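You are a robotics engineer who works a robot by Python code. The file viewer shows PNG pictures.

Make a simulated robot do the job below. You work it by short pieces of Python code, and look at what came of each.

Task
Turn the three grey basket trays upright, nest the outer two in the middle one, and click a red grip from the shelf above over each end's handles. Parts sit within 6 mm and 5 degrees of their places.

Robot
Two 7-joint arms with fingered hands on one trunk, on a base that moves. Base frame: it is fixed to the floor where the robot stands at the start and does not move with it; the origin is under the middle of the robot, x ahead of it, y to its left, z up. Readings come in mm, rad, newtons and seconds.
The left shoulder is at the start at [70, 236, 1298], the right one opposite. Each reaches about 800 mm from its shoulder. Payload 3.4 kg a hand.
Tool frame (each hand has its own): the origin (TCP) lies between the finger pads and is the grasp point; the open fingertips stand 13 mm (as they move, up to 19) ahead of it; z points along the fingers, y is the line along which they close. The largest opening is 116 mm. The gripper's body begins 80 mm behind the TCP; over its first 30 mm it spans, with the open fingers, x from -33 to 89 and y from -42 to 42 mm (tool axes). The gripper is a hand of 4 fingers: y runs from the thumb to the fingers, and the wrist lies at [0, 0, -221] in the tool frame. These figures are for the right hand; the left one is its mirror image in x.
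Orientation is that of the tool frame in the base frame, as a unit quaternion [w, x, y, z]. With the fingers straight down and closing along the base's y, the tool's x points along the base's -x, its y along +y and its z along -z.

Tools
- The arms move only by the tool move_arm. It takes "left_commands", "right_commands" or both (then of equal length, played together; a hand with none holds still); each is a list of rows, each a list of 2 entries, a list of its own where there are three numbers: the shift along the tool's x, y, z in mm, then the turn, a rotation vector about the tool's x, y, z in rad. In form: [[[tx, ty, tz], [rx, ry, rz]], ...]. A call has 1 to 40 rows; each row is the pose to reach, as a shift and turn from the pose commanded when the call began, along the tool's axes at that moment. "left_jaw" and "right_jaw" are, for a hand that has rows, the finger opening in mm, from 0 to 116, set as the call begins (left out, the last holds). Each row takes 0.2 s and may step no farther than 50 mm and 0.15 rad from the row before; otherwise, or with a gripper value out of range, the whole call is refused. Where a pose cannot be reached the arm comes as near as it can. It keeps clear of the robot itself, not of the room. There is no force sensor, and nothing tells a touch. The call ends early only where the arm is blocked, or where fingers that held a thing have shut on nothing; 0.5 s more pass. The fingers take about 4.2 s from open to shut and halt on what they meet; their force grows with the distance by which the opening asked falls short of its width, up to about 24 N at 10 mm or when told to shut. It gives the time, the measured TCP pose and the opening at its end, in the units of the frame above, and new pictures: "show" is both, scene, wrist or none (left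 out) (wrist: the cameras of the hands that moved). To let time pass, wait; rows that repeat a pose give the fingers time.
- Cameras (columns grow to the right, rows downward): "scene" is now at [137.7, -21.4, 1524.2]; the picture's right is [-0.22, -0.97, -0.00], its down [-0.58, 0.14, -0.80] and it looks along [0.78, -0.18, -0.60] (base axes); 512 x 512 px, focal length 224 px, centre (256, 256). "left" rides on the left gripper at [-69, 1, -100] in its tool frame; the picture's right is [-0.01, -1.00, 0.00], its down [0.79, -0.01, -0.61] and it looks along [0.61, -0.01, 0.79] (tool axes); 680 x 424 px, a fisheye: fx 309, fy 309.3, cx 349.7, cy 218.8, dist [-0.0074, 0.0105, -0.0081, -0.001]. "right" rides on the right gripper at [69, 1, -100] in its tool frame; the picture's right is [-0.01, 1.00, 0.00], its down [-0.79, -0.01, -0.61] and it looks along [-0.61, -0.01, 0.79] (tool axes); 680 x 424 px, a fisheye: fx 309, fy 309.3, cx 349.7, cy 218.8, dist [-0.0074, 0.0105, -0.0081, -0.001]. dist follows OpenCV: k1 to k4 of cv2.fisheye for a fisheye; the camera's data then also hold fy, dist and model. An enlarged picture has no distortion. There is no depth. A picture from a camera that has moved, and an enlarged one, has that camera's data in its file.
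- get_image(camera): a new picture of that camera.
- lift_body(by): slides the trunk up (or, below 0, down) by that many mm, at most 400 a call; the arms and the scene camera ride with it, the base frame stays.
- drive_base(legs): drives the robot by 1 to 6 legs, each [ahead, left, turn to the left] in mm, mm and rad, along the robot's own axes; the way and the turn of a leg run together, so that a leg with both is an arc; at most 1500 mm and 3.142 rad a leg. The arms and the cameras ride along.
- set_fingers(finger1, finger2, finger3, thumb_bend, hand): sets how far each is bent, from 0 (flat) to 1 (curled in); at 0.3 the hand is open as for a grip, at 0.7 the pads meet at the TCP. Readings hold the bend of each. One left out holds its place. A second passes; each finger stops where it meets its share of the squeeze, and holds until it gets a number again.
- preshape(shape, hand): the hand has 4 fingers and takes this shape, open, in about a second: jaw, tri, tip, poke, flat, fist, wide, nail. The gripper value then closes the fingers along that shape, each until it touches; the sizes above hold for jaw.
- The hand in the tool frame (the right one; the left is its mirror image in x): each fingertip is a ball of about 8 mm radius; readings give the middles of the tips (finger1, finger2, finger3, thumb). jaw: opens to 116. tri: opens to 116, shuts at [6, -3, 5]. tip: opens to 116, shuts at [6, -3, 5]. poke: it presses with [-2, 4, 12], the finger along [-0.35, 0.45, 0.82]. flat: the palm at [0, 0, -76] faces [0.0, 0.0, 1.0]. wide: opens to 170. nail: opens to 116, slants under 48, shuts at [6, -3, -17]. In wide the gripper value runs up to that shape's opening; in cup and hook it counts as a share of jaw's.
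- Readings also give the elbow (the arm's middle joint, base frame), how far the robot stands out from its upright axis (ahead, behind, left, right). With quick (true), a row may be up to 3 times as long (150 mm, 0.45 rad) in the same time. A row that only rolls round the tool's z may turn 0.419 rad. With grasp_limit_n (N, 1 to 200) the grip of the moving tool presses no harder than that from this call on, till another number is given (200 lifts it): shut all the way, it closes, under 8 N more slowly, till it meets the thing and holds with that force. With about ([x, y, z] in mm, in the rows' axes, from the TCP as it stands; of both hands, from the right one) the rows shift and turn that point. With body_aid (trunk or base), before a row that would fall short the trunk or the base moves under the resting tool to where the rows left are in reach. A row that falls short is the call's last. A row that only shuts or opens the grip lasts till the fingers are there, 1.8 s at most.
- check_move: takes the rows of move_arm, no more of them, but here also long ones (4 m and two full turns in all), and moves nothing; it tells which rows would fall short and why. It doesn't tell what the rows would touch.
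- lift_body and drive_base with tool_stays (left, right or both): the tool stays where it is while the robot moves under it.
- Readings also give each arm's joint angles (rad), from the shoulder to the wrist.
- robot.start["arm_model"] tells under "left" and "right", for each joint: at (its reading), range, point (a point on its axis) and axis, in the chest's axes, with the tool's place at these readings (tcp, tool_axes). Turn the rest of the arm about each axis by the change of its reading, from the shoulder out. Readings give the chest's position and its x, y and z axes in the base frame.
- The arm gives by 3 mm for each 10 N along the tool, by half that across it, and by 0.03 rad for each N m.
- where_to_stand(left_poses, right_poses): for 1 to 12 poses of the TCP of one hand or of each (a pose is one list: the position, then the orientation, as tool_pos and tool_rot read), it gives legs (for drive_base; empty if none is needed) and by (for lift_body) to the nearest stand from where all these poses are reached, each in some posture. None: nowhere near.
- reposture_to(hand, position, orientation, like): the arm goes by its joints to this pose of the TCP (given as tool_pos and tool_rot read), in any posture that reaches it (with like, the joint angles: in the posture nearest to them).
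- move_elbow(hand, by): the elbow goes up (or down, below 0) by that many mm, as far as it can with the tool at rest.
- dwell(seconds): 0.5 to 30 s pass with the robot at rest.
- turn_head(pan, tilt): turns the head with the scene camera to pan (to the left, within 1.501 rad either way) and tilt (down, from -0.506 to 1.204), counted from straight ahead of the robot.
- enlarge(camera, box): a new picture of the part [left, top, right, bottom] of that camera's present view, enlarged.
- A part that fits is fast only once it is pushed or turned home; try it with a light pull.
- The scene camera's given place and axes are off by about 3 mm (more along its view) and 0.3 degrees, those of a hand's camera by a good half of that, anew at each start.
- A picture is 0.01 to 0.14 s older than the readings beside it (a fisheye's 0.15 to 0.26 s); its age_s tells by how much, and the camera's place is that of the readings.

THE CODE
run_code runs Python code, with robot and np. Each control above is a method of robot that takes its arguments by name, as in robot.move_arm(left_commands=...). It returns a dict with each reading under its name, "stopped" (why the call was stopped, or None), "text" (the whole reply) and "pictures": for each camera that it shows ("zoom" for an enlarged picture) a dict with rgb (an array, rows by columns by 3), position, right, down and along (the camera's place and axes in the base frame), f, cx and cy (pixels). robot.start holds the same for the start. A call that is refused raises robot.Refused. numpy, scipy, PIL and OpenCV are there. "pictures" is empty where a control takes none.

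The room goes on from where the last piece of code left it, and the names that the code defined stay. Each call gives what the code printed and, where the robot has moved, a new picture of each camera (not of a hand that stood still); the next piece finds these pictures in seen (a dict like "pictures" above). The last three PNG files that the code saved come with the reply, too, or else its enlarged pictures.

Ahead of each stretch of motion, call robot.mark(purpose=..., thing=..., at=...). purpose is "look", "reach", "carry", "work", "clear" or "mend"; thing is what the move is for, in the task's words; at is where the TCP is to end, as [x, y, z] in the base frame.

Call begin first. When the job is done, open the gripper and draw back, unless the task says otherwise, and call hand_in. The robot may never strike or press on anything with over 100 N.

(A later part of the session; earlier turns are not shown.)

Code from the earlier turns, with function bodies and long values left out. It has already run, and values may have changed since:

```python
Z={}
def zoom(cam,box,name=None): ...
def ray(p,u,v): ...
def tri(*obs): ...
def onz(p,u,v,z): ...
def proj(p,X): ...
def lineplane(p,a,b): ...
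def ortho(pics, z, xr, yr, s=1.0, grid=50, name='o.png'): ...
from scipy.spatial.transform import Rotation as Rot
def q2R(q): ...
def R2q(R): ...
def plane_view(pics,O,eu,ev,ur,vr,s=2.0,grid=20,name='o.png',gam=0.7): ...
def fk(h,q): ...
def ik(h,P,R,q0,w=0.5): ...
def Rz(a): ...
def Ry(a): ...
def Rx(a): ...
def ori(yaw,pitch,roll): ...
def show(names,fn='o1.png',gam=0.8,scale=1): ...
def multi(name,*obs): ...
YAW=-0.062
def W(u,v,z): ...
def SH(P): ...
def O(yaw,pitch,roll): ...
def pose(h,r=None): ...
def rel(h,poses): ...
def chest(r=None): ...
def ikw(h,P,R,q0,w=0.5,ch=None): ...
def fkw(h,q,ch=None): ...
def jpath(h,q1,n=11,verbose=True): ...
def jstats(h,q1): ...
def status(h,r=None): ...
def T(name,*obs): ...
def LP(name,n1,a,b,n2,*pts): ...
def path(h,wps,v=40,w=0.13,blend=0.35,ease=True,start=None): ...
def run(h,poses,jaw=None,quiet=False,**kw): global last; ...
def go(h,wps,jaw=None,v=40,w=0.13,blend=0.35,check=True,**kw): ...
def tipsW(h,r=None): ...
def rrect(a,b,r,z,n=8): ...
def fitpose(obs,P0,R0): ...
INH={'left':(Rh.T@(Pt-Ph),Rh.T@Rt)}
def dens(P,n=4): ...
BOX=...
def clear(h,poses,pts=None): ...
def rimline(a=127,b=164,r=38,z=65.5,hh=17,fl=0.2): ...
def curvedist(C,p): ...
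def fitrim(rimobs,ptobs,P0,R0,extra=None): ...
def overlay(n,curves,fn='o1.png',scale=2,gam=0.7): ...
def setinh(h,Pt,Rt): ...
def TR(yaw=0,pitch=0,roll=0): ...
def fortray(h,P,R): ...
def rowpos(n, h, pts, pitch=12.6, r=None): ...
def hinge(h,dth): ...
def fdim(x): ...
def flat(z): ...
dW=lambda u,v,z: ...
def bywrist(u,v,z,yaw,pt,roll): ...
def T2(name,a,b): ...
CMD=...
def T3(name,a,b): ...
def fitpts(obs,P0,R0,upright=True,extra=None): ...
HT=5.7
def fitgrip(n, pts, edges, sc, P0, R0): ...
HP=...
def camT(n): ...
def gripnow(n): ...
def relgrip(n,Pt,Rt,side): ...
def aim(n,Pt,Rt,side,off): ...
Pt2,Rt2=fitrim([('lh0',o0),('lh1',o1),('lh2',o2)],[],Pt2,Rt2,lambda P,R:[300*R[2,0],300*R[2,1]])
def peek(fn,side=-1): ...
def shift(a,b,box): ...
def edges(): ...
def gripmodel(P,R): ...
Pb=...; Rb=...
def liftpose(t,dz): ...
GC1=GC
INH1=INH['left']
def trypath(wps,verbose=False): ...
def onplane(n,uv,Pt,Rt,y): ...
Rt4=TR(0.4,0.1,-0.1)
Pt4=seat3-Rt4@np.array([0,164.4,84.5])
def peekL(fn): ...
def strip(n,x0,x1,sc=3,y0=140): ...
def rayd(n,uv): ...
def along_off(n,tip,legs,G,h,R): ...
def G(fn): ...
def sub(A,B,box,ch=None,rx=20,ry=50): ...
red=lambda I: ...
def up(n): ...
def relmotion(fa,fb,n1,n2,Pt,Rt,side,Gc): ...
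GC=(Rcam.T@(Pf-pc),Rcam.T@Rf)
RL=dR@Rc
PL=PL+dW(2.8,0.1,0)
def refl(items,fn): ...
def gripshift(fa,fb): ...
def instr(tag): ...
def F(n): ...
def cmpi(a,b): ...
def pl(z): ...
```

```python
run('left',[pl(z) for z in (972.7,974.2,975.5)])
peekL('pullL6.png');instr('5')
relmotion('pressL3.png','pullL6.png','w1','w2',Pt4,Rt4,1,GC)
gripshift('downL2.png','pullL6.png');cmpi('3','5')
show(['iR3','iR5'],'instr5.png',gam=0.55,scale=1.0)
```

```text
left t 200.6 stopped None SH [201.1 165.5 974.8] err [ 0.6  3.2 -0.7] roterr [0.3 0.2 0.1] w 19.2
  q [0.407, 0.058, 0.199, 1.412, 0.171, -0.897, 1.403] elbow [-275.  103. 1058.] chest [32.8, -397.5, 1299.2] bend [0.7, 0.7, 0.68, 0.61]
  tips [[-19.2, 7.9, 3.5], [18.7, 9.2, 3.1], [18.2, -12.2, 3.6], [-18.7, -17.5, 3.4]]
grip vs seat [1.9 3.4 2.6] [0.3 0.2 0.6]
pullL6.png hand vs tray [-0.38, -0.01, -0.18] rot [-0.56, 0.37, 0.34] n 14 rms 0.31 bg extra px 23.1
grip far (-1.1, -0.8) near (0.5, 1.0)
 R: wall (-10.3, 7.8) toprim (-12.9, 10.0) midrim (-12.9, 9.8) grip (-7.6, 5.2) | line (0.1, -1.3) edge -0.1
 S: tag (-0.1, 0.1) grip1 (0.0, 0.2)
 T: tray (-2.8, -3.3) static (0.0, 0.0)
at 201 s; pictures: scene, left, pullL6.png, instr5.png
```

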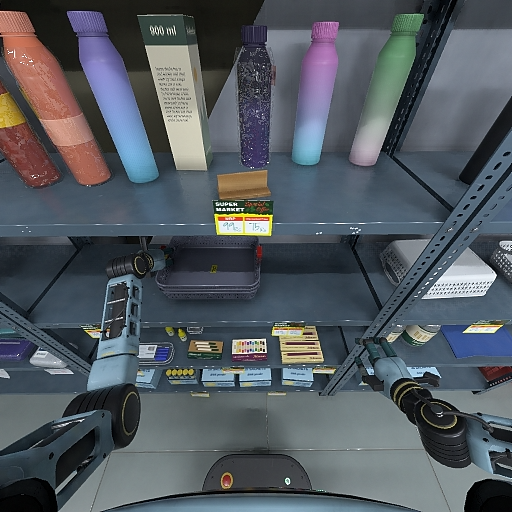

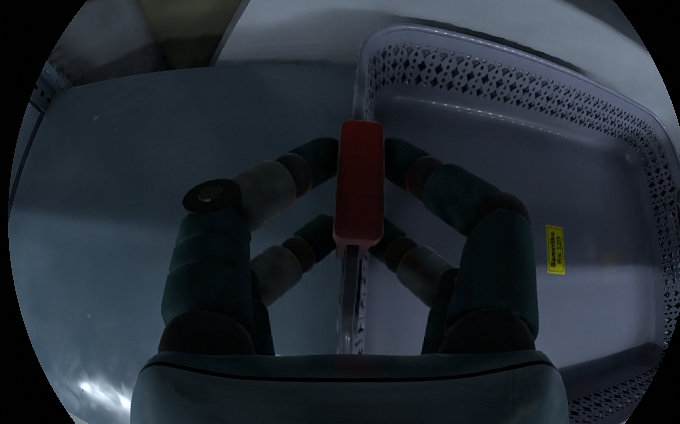

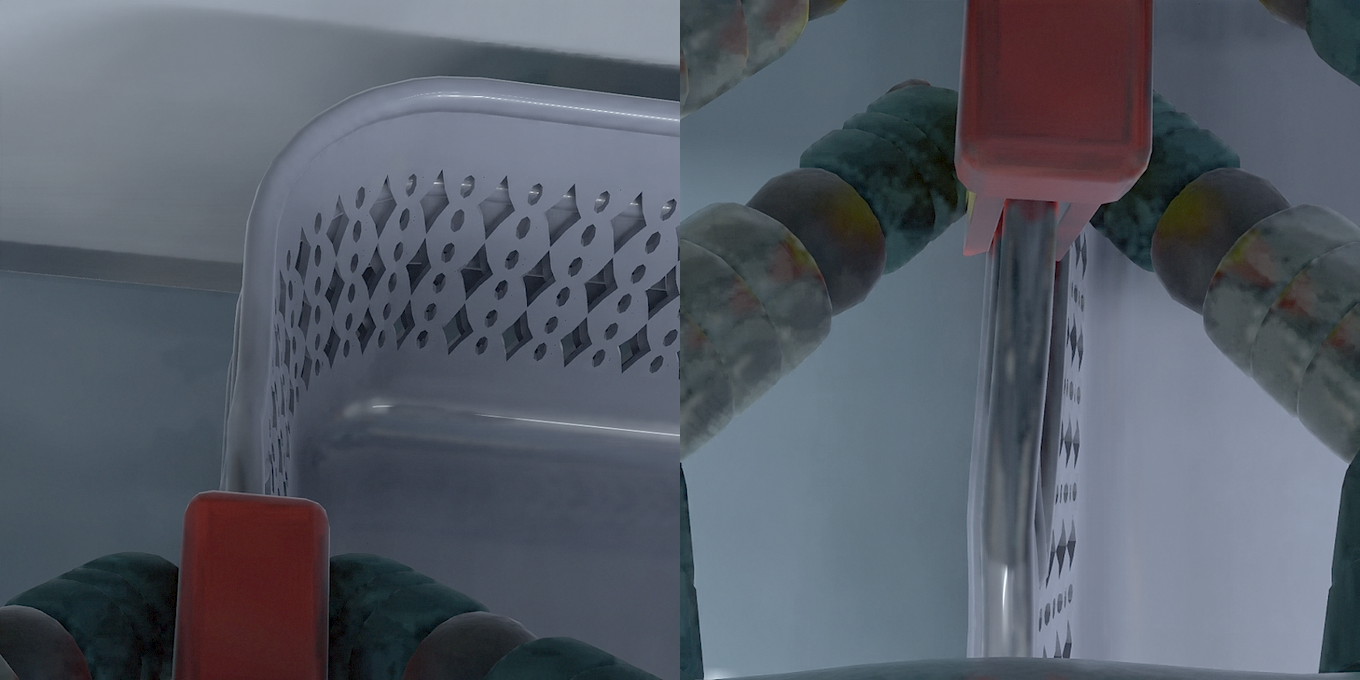

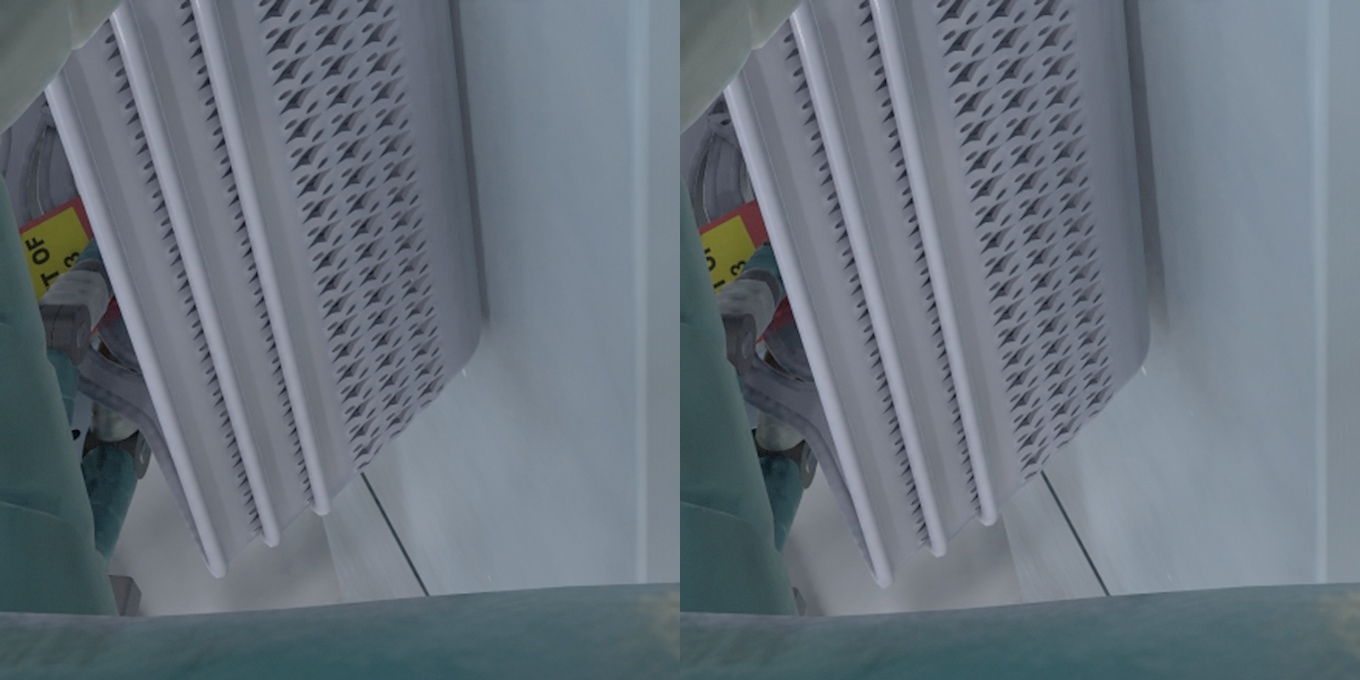

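```python
robot.mark(purpose='clear',thing='second red grip on the left handles',at=[float(x) for x in pl(969)[0]+dW(-55,0,40)])
run('left',[pl(z) for z in (974,972,970.2,968.5)],quiet=True)
run('left',[pl(968.5)],jaw=37)
peekL('relL.png');instr('6')
relmotion('pressL3.png','relL.png','w1','w2',Pt4,Rt4,1,GC);cmpi('3','6')
zoom('scene',[235,230,285,280],'st2b');show(['st2','st2b'],'g1_now.png',gam=0.55,scale=1.2)
A,B=F('st2'),F('st2b');print('grip1',sub(A,B,(225,160,295,365),ry=25),'tag',sub(A,B,(25,20,380,62),ry=18),'back edge',sub(A,B,(300,100,480,150),ry=25,rx=0))
```

```text
left t 203.1 stopped None SH [203.1 165.2 969.2] err [2.6 2.9 0.7] roterr [0.1 0.  0.3] w 36.1
  q [0.407, 0.058, 0.201, 1.391, 0.176, -0.876, 1.398] elbow [-275.  103. 1058.] chest [29.8, -397.0, 1298.1] bend [0.57, 0.57, 0.58, 0.58]
  tips [[-19.2, 26.5, 4.1], [19.4, 26.6, 4.8], [19.1, -25.9, 4.9], [-19.7, -24.5, 5.2]]
grip vs seat [ 3.1  3.3 -2.9] [0.3 0.1 0.4]
relL.png hand vs tray [-0.48, -1.32, 0.25] rot [0.12, 0.53, 0.44] n 14 rms 3.53 bg extra px 11.8
 R: wall (0.2, 0.2) toprim (1.1, -0.2) midrim (0.6, -0.1) grip (-0.7, 1.2) | line (-1.9, -5.2) edge -0.6
 S: tag (-0.2, -0.3) grip1 (-1.9, -0.3)
 T: tray (-1.0, 0.2) static (-0.7, -0.3)
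grip1 (-12.3, -6.9, 0.88) tag (0.3, -2.2, 0.99) back edge (0.0, -0.4, 0.99)
at 203 s; pictures: scene, left, relL.png, g1_now.png
```

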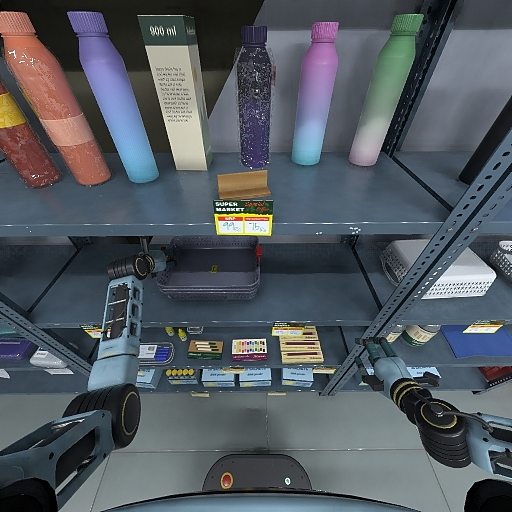

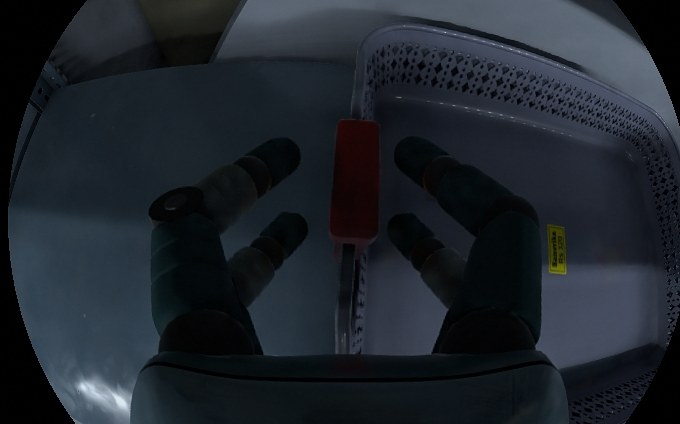

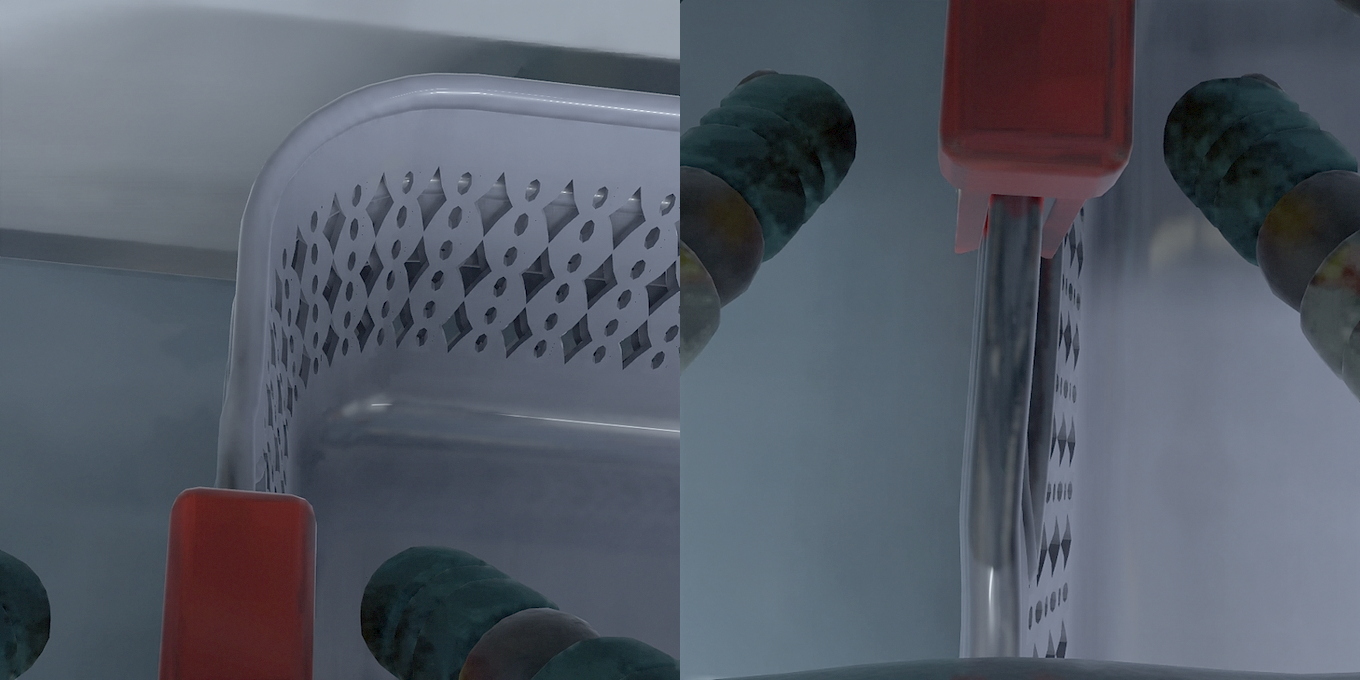

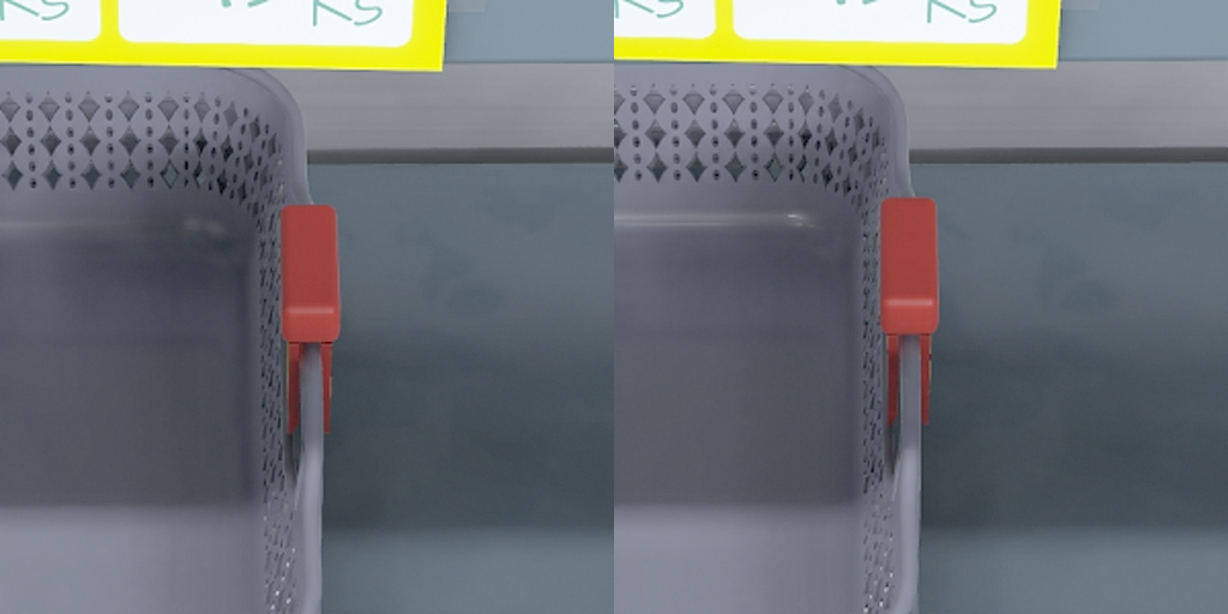

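```python
Pc,Rc=CMD['left']
RR=O(0.1,35,-90);PR=W(197.2,-166.0,971.5)
wps=[(Pc+dW(-58,0,38),Rc),(W(135,60,1008),O(-3,34,-92)),(PR+dW(-66,8,36),RR),(PR+dW(-42,0,26),RR)]
ps=path('left',wps,v=36)
BOX['gripL']=((182,228),(153,172),(940,993));BOX['gripR']=((182,228),(-174,-156),(940,994));BOX['rim']=((72,332),(-168,166),(866,964));BOX['hL']=((150,260),(158,168),(866,981));BOX['hR']=((150,260),(-170,-160),(866,981))
tipsP=np.array([[x,y,z] for x in (-19,19) for y,z in ((26,5),(-26,5),(38,-12),(-38,-12),(50,-35),(-50,-35))],float)
for p in ps:
    c=clear('left',[p],tipsP);c2=clear('left',[p],HP);print(SH(p[0]).round(),{k:c[k]-8 for k in ('gripL','gripR','rim','hL','hR')},c2['upper'],c2['tagU'])
print(robot.check_move(left_commands=rel('left',ps+[(PR,RR),(PR+dW(4,0,-14),RR)]))['text'][:300])
```

```text
[186. 162. 978.] {'gripL': 7, 'gripR': 261, 'rim': -8, 'hL': 11, 'hR': 263} 41 186
[161. 162. 995.] {'gripL': 14, 'gripR': 265, 'rim': 6, 'hL': 11, 'hR': 265} 38 185
[ 141.  140. 1007.] {'gripL': 29, 'gripR': 250, 'rim': 15, 'hL': 10, 'hR': 248} 42 166
[ 138.  105. 1007.] {'gripL': 36, 'gripR': 219, 'rim': 16, 'hL': 26, 'hR': 216} 47 136
[ 136.   70. 1008.] {'gripL': 62, 'gripR': 188, 'rim': 16, 'hL': 55, 'hR': 184} 51 106
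[ 135.   34. 1008.] {'gripL': 91, 'gripR': 157, 'rim': 17, 'hL': 86, 'hR': 152} 52 77
[ 134.   -1. 1008.] {'gripL': 122, 'gripR': 124, 'rim': 17, 'hL': 116, 'hR': 120} 52 53
[ 133.  -36. 1008.] {'gripL': 153, 'gripR': 94, 'rim': 17, 'hL': 149, 'hR': 88} 52 47
[ 133.  -71. 1008.] {'gripL': 185, 'gripR': 65, 'rim': 17, 'hL': 182, 'hR': 58} 52 47
[ 132. -107. 1008.] {'gripL': 218, 'gripR': 42, 'rim': 17, 'hL': 216, 'hR': 30} 52 47
[ 131. -142. 1008.] {'gripL': 251, 'gripR': 36, 'rim': 17, 'hL': 251, 'hR': 19} 52 47
[ 143. -162. 1003.] {'gripL': 267, 'gripR': 27, 'rim': 12, 'hL': 267, 'hR': 15} 51 47
[ 155. -166.  998.] {'gripL': 268, 'gripR': 18, 'rim': 7, 'hL': 269, 'hR': 12} 49 44
every row is in reach
left fingertips at the last pose, as now bent (base frame): [[727.0, -423.0, 971.0], [706.0, -421.0, 940.0], [703.0, -474.0, 939.0], [724.0, -475.0, 971.0]]
at 203 s; pictures: scene
```

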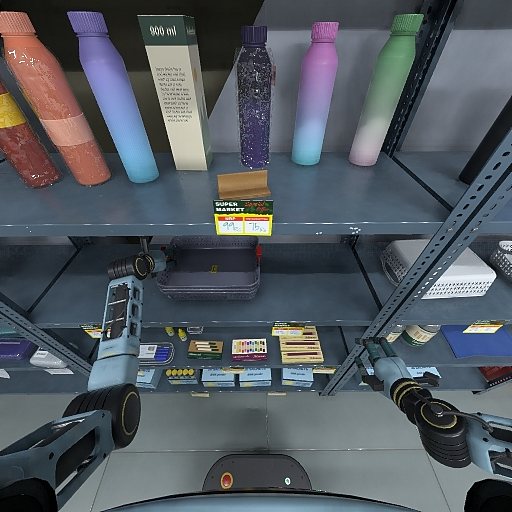

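```python
wps=[(Pc+dW(-66,0,44),Rc),(W(133,60,1011),O(-3,34,-92)),(PR+dW(-68,4,39),RR),(PR+dW(-42,0,26),RR)]
robot.mark(purpose='mend',thing='first red grip: take it again to press it fully home',at=[float(x) for x in PR])
go('left',wps,v=36)
zoom('left',[290,55,410,225],'g1a')
Pe=W(206.5,-165,981);Re=TR(0.1)
overlay('g1a',[gripmodel(Pe,Re)],'g1a.png',scale=2,gam=0.55)
```

```text
left t 206.5 stopped None SH [ 155.9 -164.6  998.1] err [0.7 1.4 0.6] roterr [ 0.2 -0.2  0.1] w 37.4
  q [0.499, -0.143, -0.648, 1.356, -0.44, -1.096, 2.344] elbow [-262.   28. 1075.] chest [30.2, -397.6, 1298.0] bend [0.57, 0.57, 0.58, 0.57]
  tips [[-19.2, 26.5, 4.1], [19.4, 26.6, 4.8], [19.1, -25.9, 4.9], [-19.2, -27.0, 4.4]]
at 207 s; pictures: scene, left, g1a.png
```

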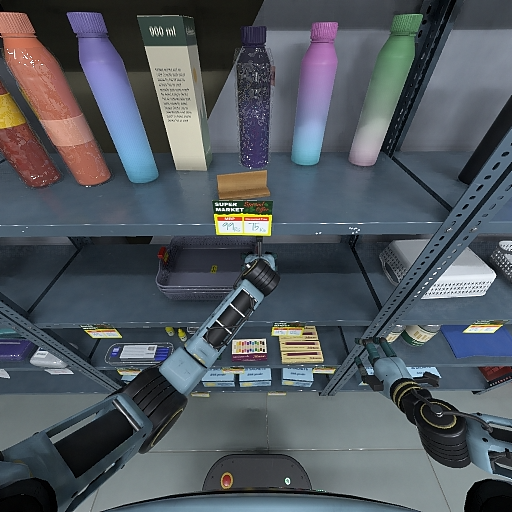

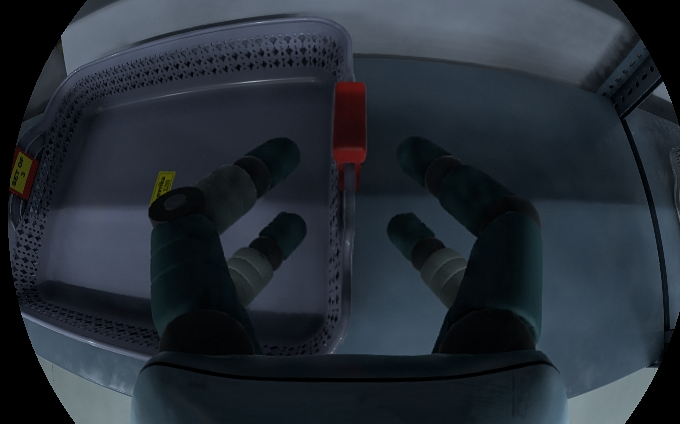

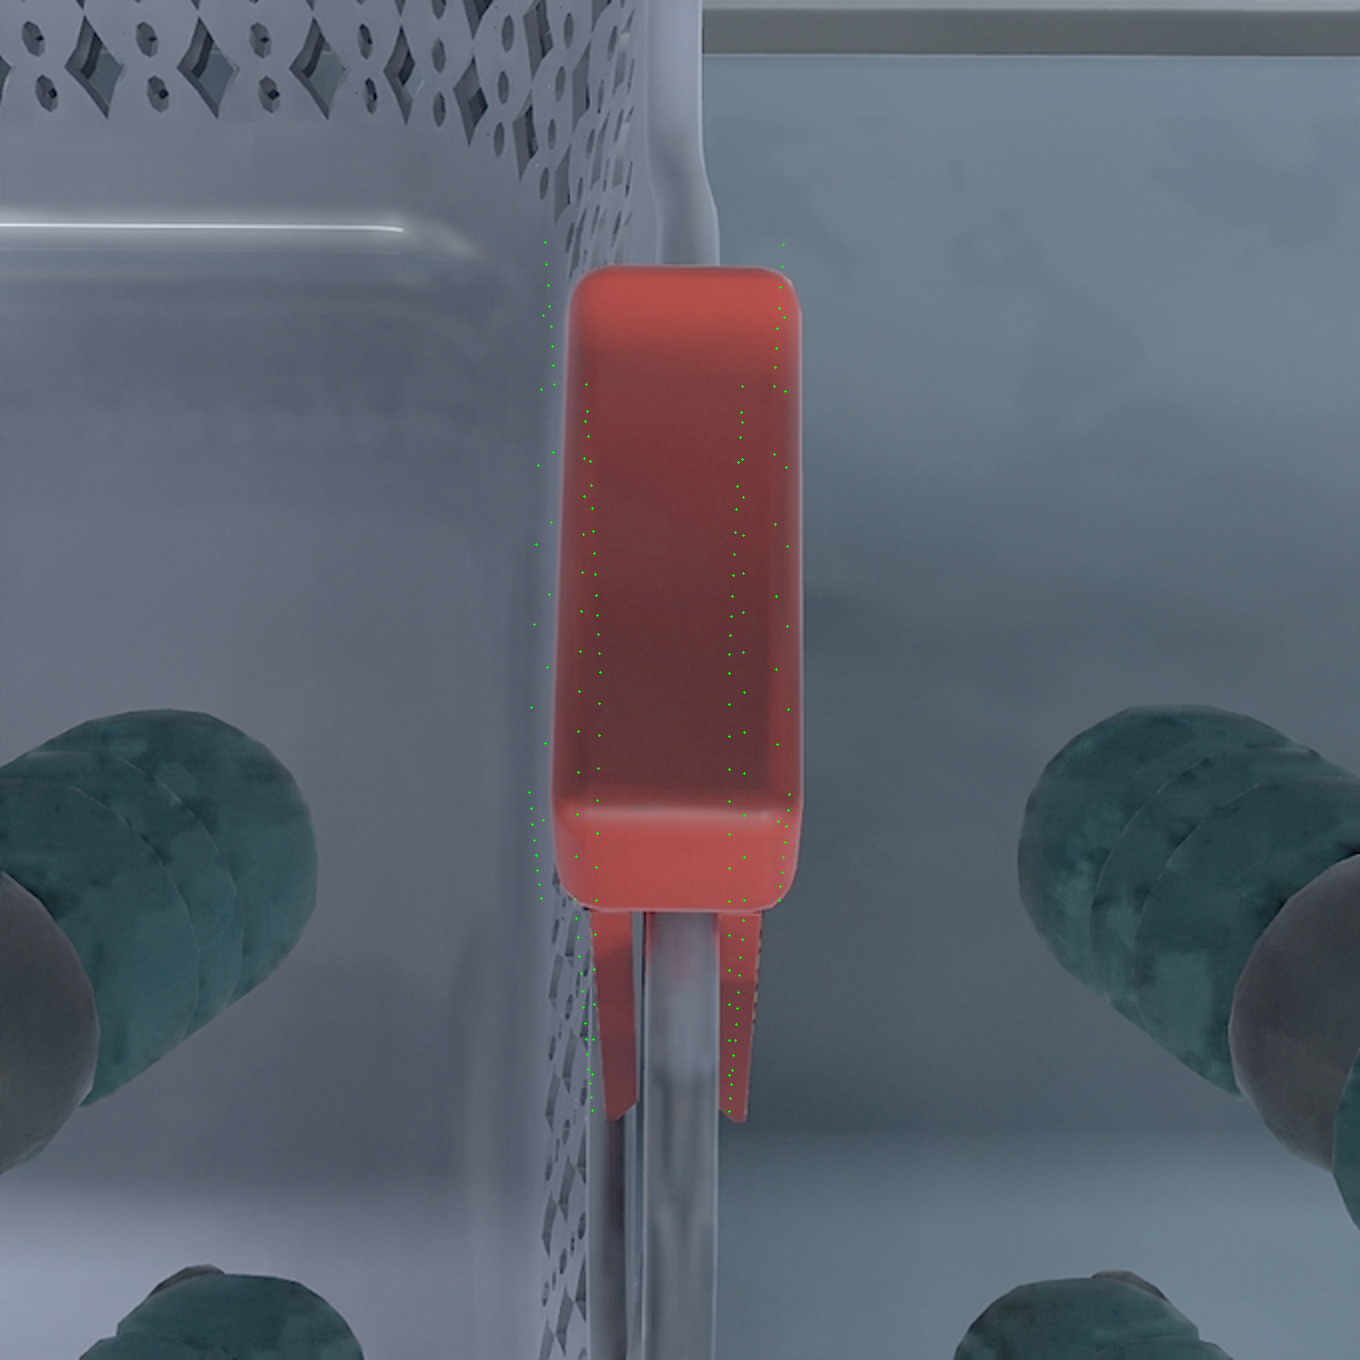

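```python
Pe2,Re2=fitgrip('g1a',[([-21,HT,-36],(608,1119)),([-21,-HT,-36],(746,1121)),([-21,HT,0],(592,912)),([-21,-HT,0],(761,912))],[(1,(567,330)),(1,(553,780)),(-1,(801,330)),(-1,(803,780))],2,Pe+dW(0,0,-1.5),Re)
print(SH(Pe2),Rot.from_matrix(Rz(-YAW)@Re2).as_euler('ZYX',degrees=True))
GCL=GC;GC=GC1;INH['left']=INH1
pcb,Rcb=camT('g2b');GCsym=(Rcb.T@(Pb-pcb),Rcb.T@Rb)
pc,Rcam=camT('g1a')
for g in (GC1,GCsym): print('move needed',Rz(-YAW)@(Pe2-(pc+Rcam@g[0])),Rot.from_matrix((Rcam@g[1]).T@Re2).as_euler('ZYX',degrees=True))
zoom('left',[8,125,62,235],'fe3');show(['fe3','fe'],'fe3.png',gam=0.55,scale=1.2)
```

```text
d [-0.1 -1.3  0. ] [-0.3  0.  -0.4] half 8.006730247237408 res [ 0.   0.  -0.  -0.   0.1 -0.1 -0.   0.1 -0.   0.1  0.  -0.   0.   0. ]
[ 206.4 -166.3  979.5] [-0.3  0.  -0.3]
move needed [ 44.2  -0.8 -27.3] [-0.3  0.8  1.7]
move needed [ 43.6   0.5 -27.4] [ 0.2  0.4 -0.5]
at 207 s; pictures: fe3.png
```

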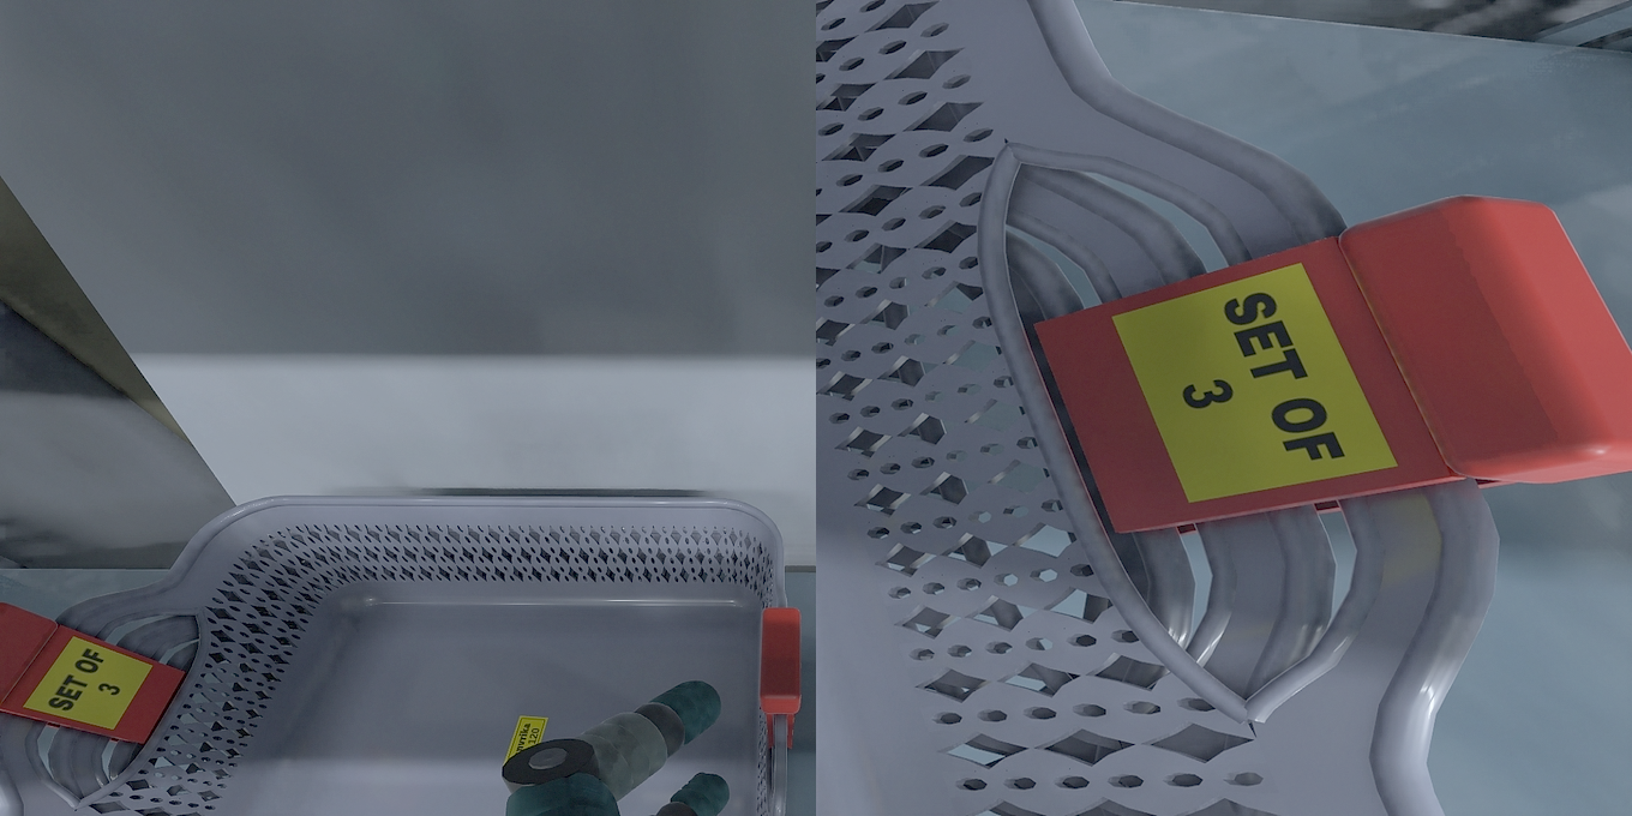

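```python
zoom('left',[20,140,56,228],'fe3');show(['fe3','fe'],'fe3b.png',gam=0.55,scale=1.2)
Pc,Rc=CMD['left'];PR=Pc+dW(43.5,-0.6,-26.8);RR=Rc
go('left',[(PR,RR)],v=16)
zoom('left',[290,105,410,275],'g1b');show(['g1b','g2b'],'g1b.png',gam=0.6,scale=1.0)
```

```text
left t 208.1 stopped None SH [ 201.8 -164.7  970.8] err [3.1 1.9 0.1] roterr [ 0.2 -0.2  0.1] w 37.4
  q [0.639, -0.201, -0.602, 1.025, -0.449, -0.915, 2.403] elbow [-232.   10. 1098.] chest [30.4, -397.7, 1298.0] bend [0.57, 0.57, 0.58, 0.57]
  tips [[-19.2, 26.5, 4.1], [19.4, 26.6, 4.8], [19.1, -25.9, 4.9], [-19.2, -27.0, 4.4]]
at 208 s; pictures: scene, left, fe3b.png, g1b.png
```

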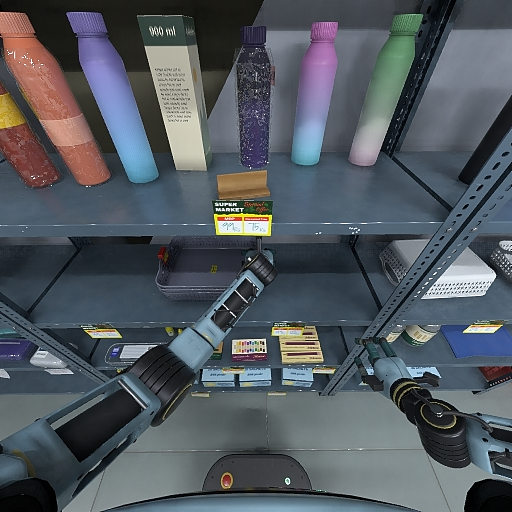

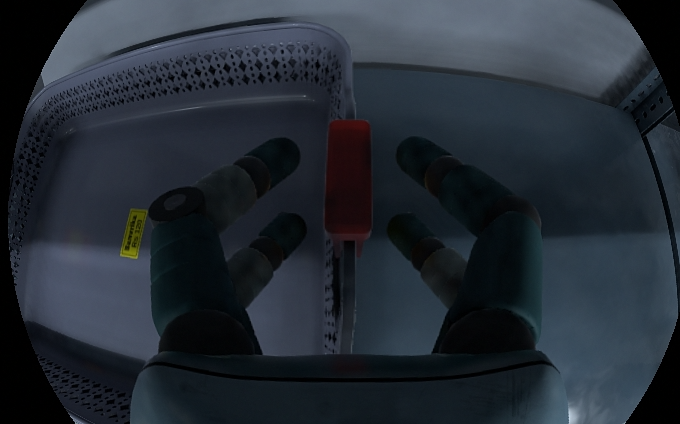

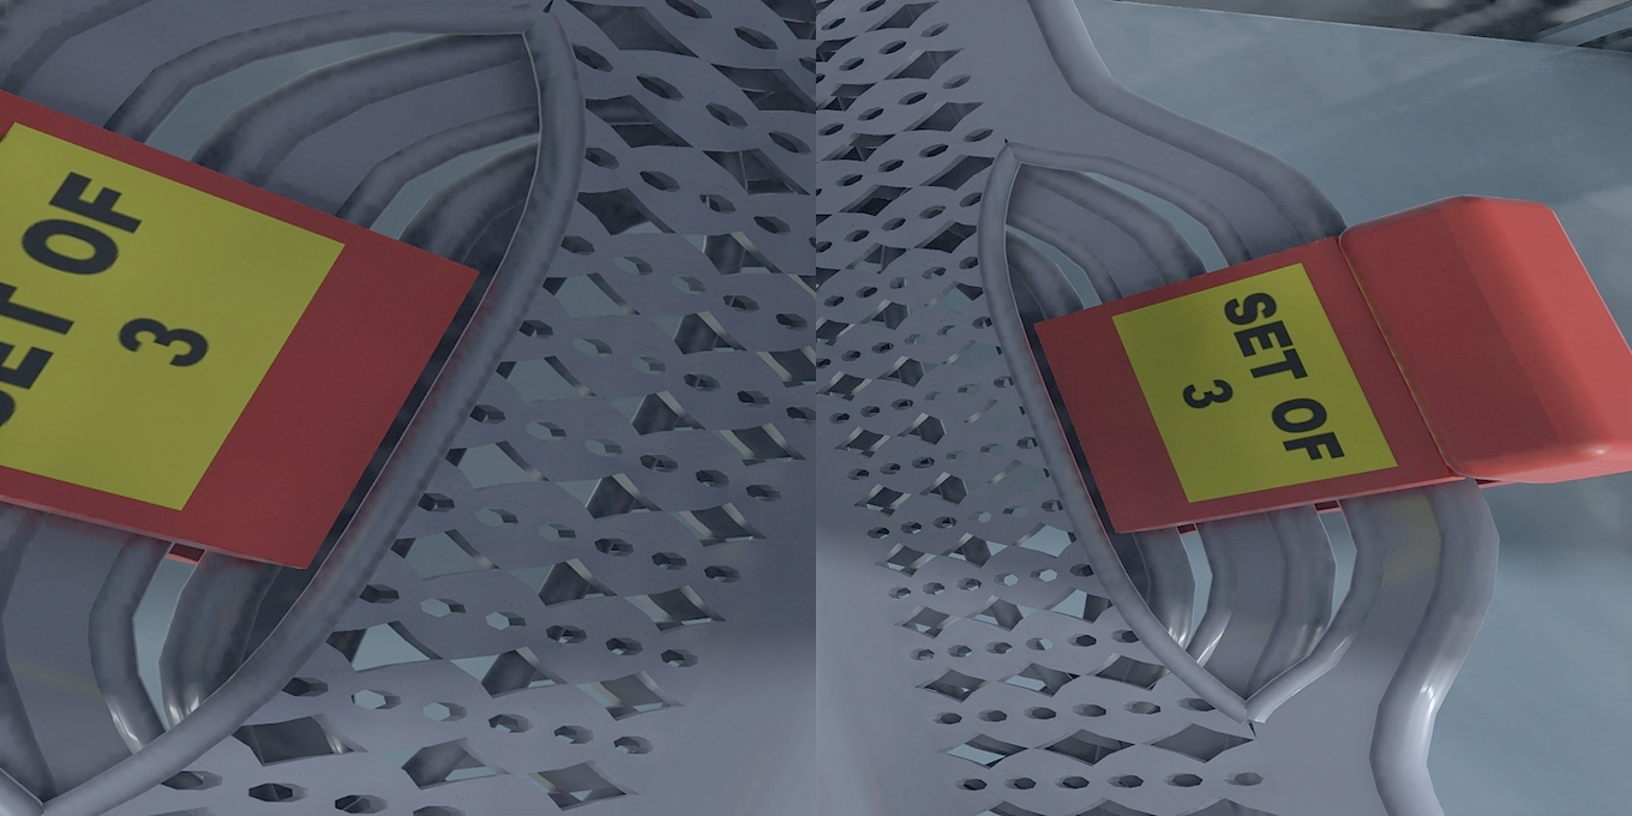

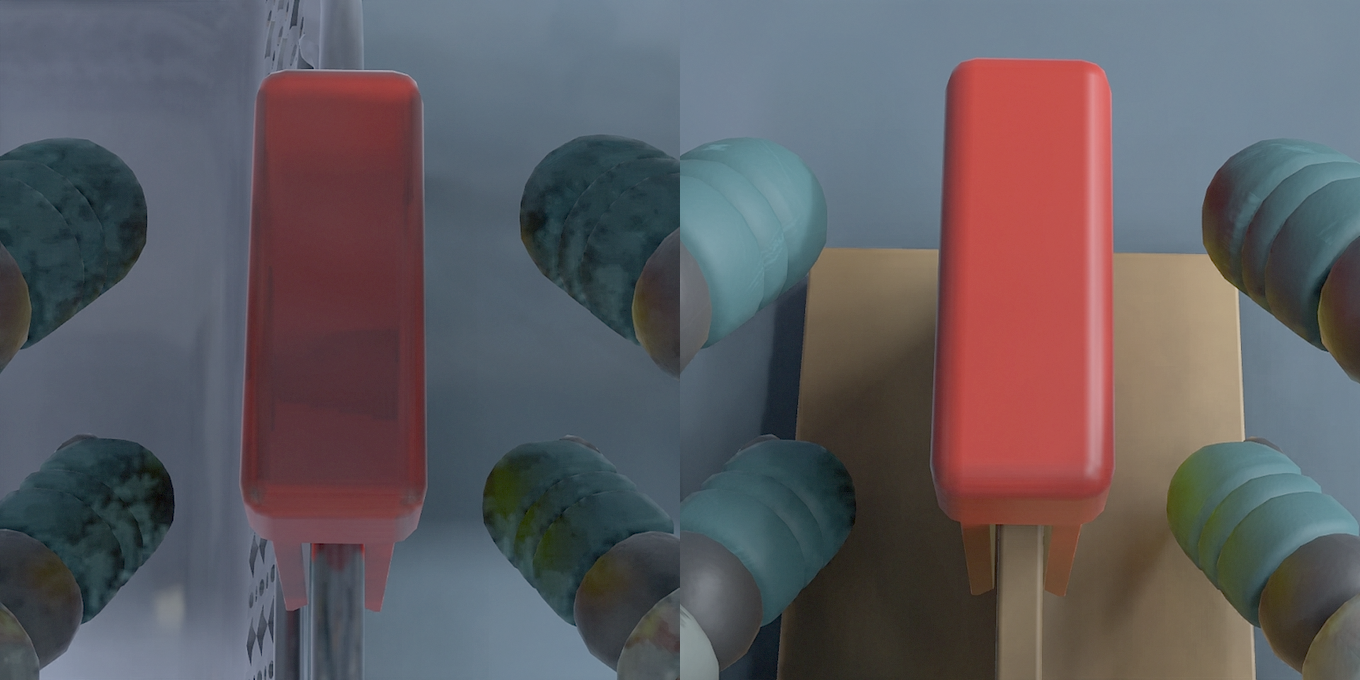

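```python
peek('R0.png');Z['R01']=Z['lh1'];Z['R02']=Z['lh2'];zoom('right',[255,240,345,330],'jR0')
run('left',[(PR,RR)],jaw=0)
peek('R1.png');zoom('right',[255,240,345,330],'jR1')
PtR=Pt2+dW(5,4,0)
relmotion('R0.png','R1.png','R01','R02',PtR,Rt2,-1,GC1)
show(['jR0','jR1'],'jR1.png',gam=0.55,scale=1.0)
refl([('rel1.png',965,143),('R0.png',960,160),('R1.png',960,160)],'refl6.png')
```

```text
grip vs seat [ 4.4  3.9 -2.7] [-0.2 -0.5 -1.6]
left t 210.1 stopped None SH [ 201.2 -165.   971.5] err [2.5 1.6 0.8] roterr [ 0.3 -0.1  0.1] w 10.2
  q [0.641, -0.201, -0.602, 1.025, -0.449, -0.915, 2.403] elbow [-232.   10. 1098.] chest [30.3, -397.7, 1298.0] bend [0.66, 0.68, 0.69, 0.67]
  tips [[-19.3, 12.7, 4.6], [19.7, 10.5, 4.0], [19.4, -10.2, 5.1], [-18.7, -12.1, 3.6]]
grip vs seat [ 4.6  3.7 -2.1] [-0.2 -0.6 -1.5]
R1.png hand vs tray [1.26, -0.95, -1.41] rot [0.07, -0.04, -0.13] n 14 rms 0.08 bg extra px 0.1
at 210 s; pictures: scene, left, R1.png, jR1.png, refl6.png
```

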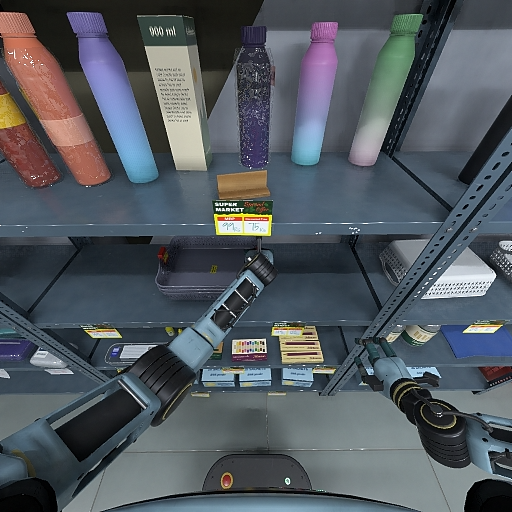

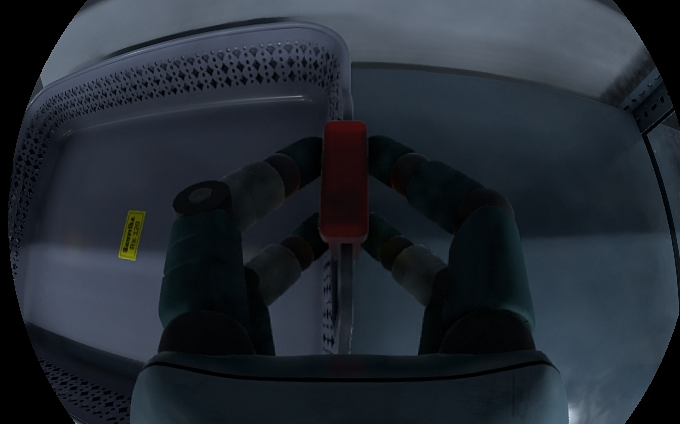

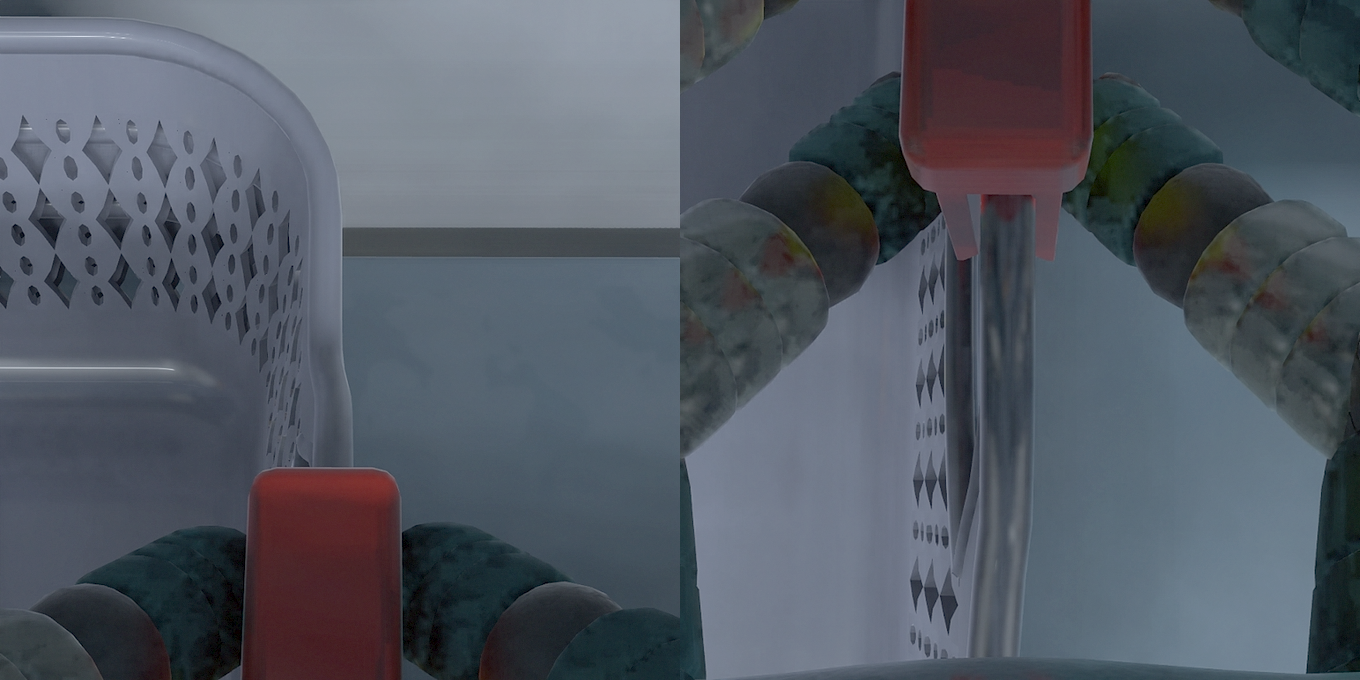

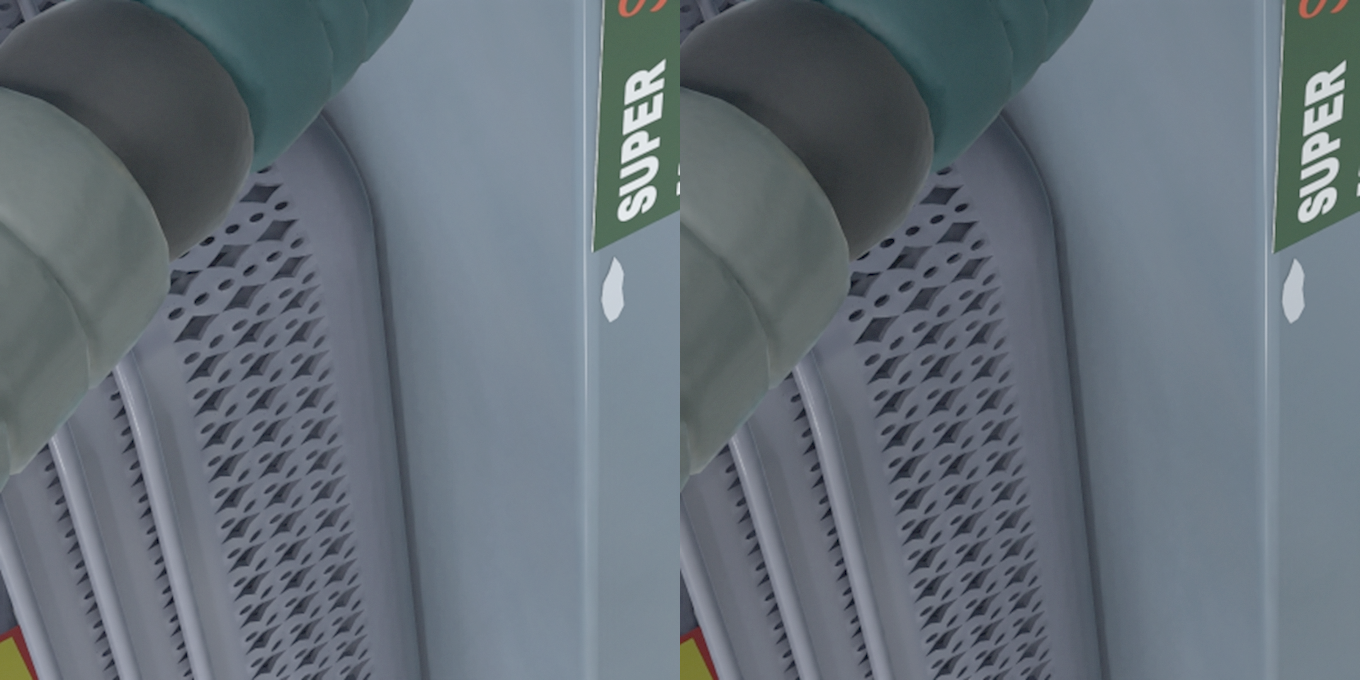

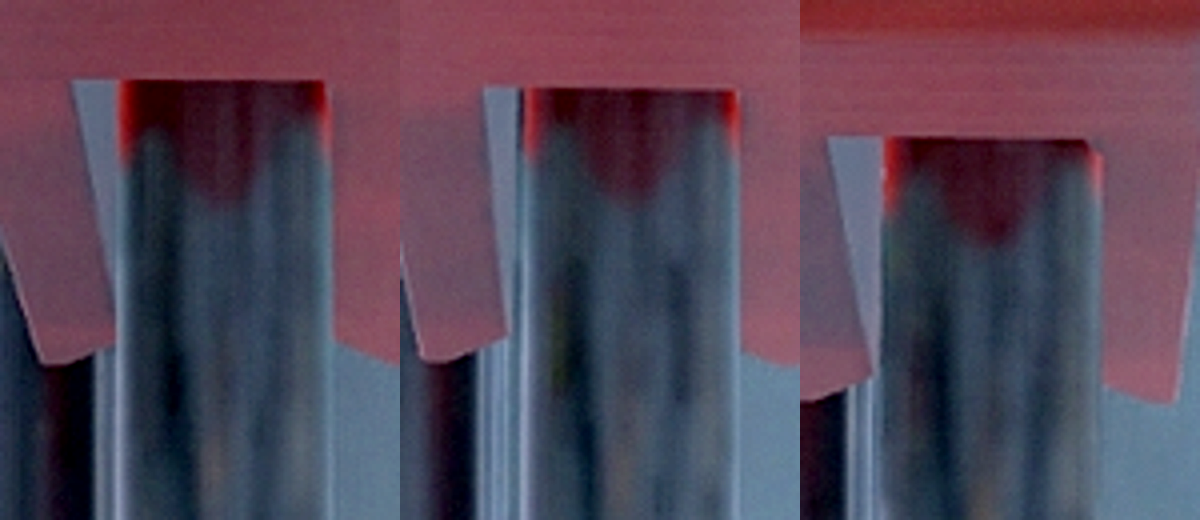

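```python
Z['R11']=Z['lh1'];Z['R12']=Z['lh2']
PN=PR+dW(1.1,-0.8,-1.3);print(SH(PN))
def pr(dz): return (PN+dW(0.3*max(0,-dz),0,dz),RR)
def cmpj(a,b):
    A,B=F('jR'+a),F('jR'+b);w=sub(A,B,(215,220,320,400),ry=20);s=sub(A,B,(585,150,655,330),ry=20);print(' side: wall',w[:2],'static',s[:2],'diff',np.round(np.subtract(w[:2],s[:2]),1))
def gripshiftR(fa,fb):
    A,B=G(fa),G(fb);print(' grip far',sub(A,B,(235,452,415,505),red)[:2],'near',sub(A,B,(890,140,1105,275),red)[:2])
robot.mark(purpose='work',thing='first red grip: press it firmly home',at=[float(x) for x in PN])
run('left',[pr(z) for z in (-1,-4,-7,-9.5,-11.5,-13,-13)])
peek('R2.png');zoom('right',[255,240,345,330],'jR2')
relmotion('R1.png','R2.png','R11','R12',PtR,Rt2,-1,GC1);cmpj('1','2');gripshiftR('R1.png','R2.png')
refl([('R0.png',960,160),('R1.png',960,172),('R2.png',960,168)],'refl7.png')
```

```text
[ 199.8 -167.4  969.4]
left t 211.7 stopped None SH [ 201.6 -167.   969.3] err [-2.1  0.4 12.9] roterr [ 0.3 -0.9 -0.1] w 10.4
  q [0.661, -0.215, -0.6, 0.958, -0.471, -0.873, 2.431] elbow [-229.    4. 1106.] chest [23.9, -396.7, 1298.9] bend [0.66, 0.68, 0.69, 0.67]
  tips [[-18.9, 13.9, 3.6], [19.7, 10.5, 4.0], [19.4, -10.2, 5.1], [-18.7, -12.1, 3.6]]
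grip vs seat [ 5.9  2.  -4. ] [-0.4 -1.4 -1.3]
R2.png hand vs tray [0.34, -0.56, -0.55] rot [-0.29, -0.59, -0.01] n 14 rms 0.09 bg extra px 0.1
 side: wall (1.0, -16.1) static (-2.1, -18.2) diff [3.1 2.1]
 grip far (-1.1, -3.4) near (-3.0, -0.7)
at 212 s; pictures: scene, right, R2.png, refl7.png
```

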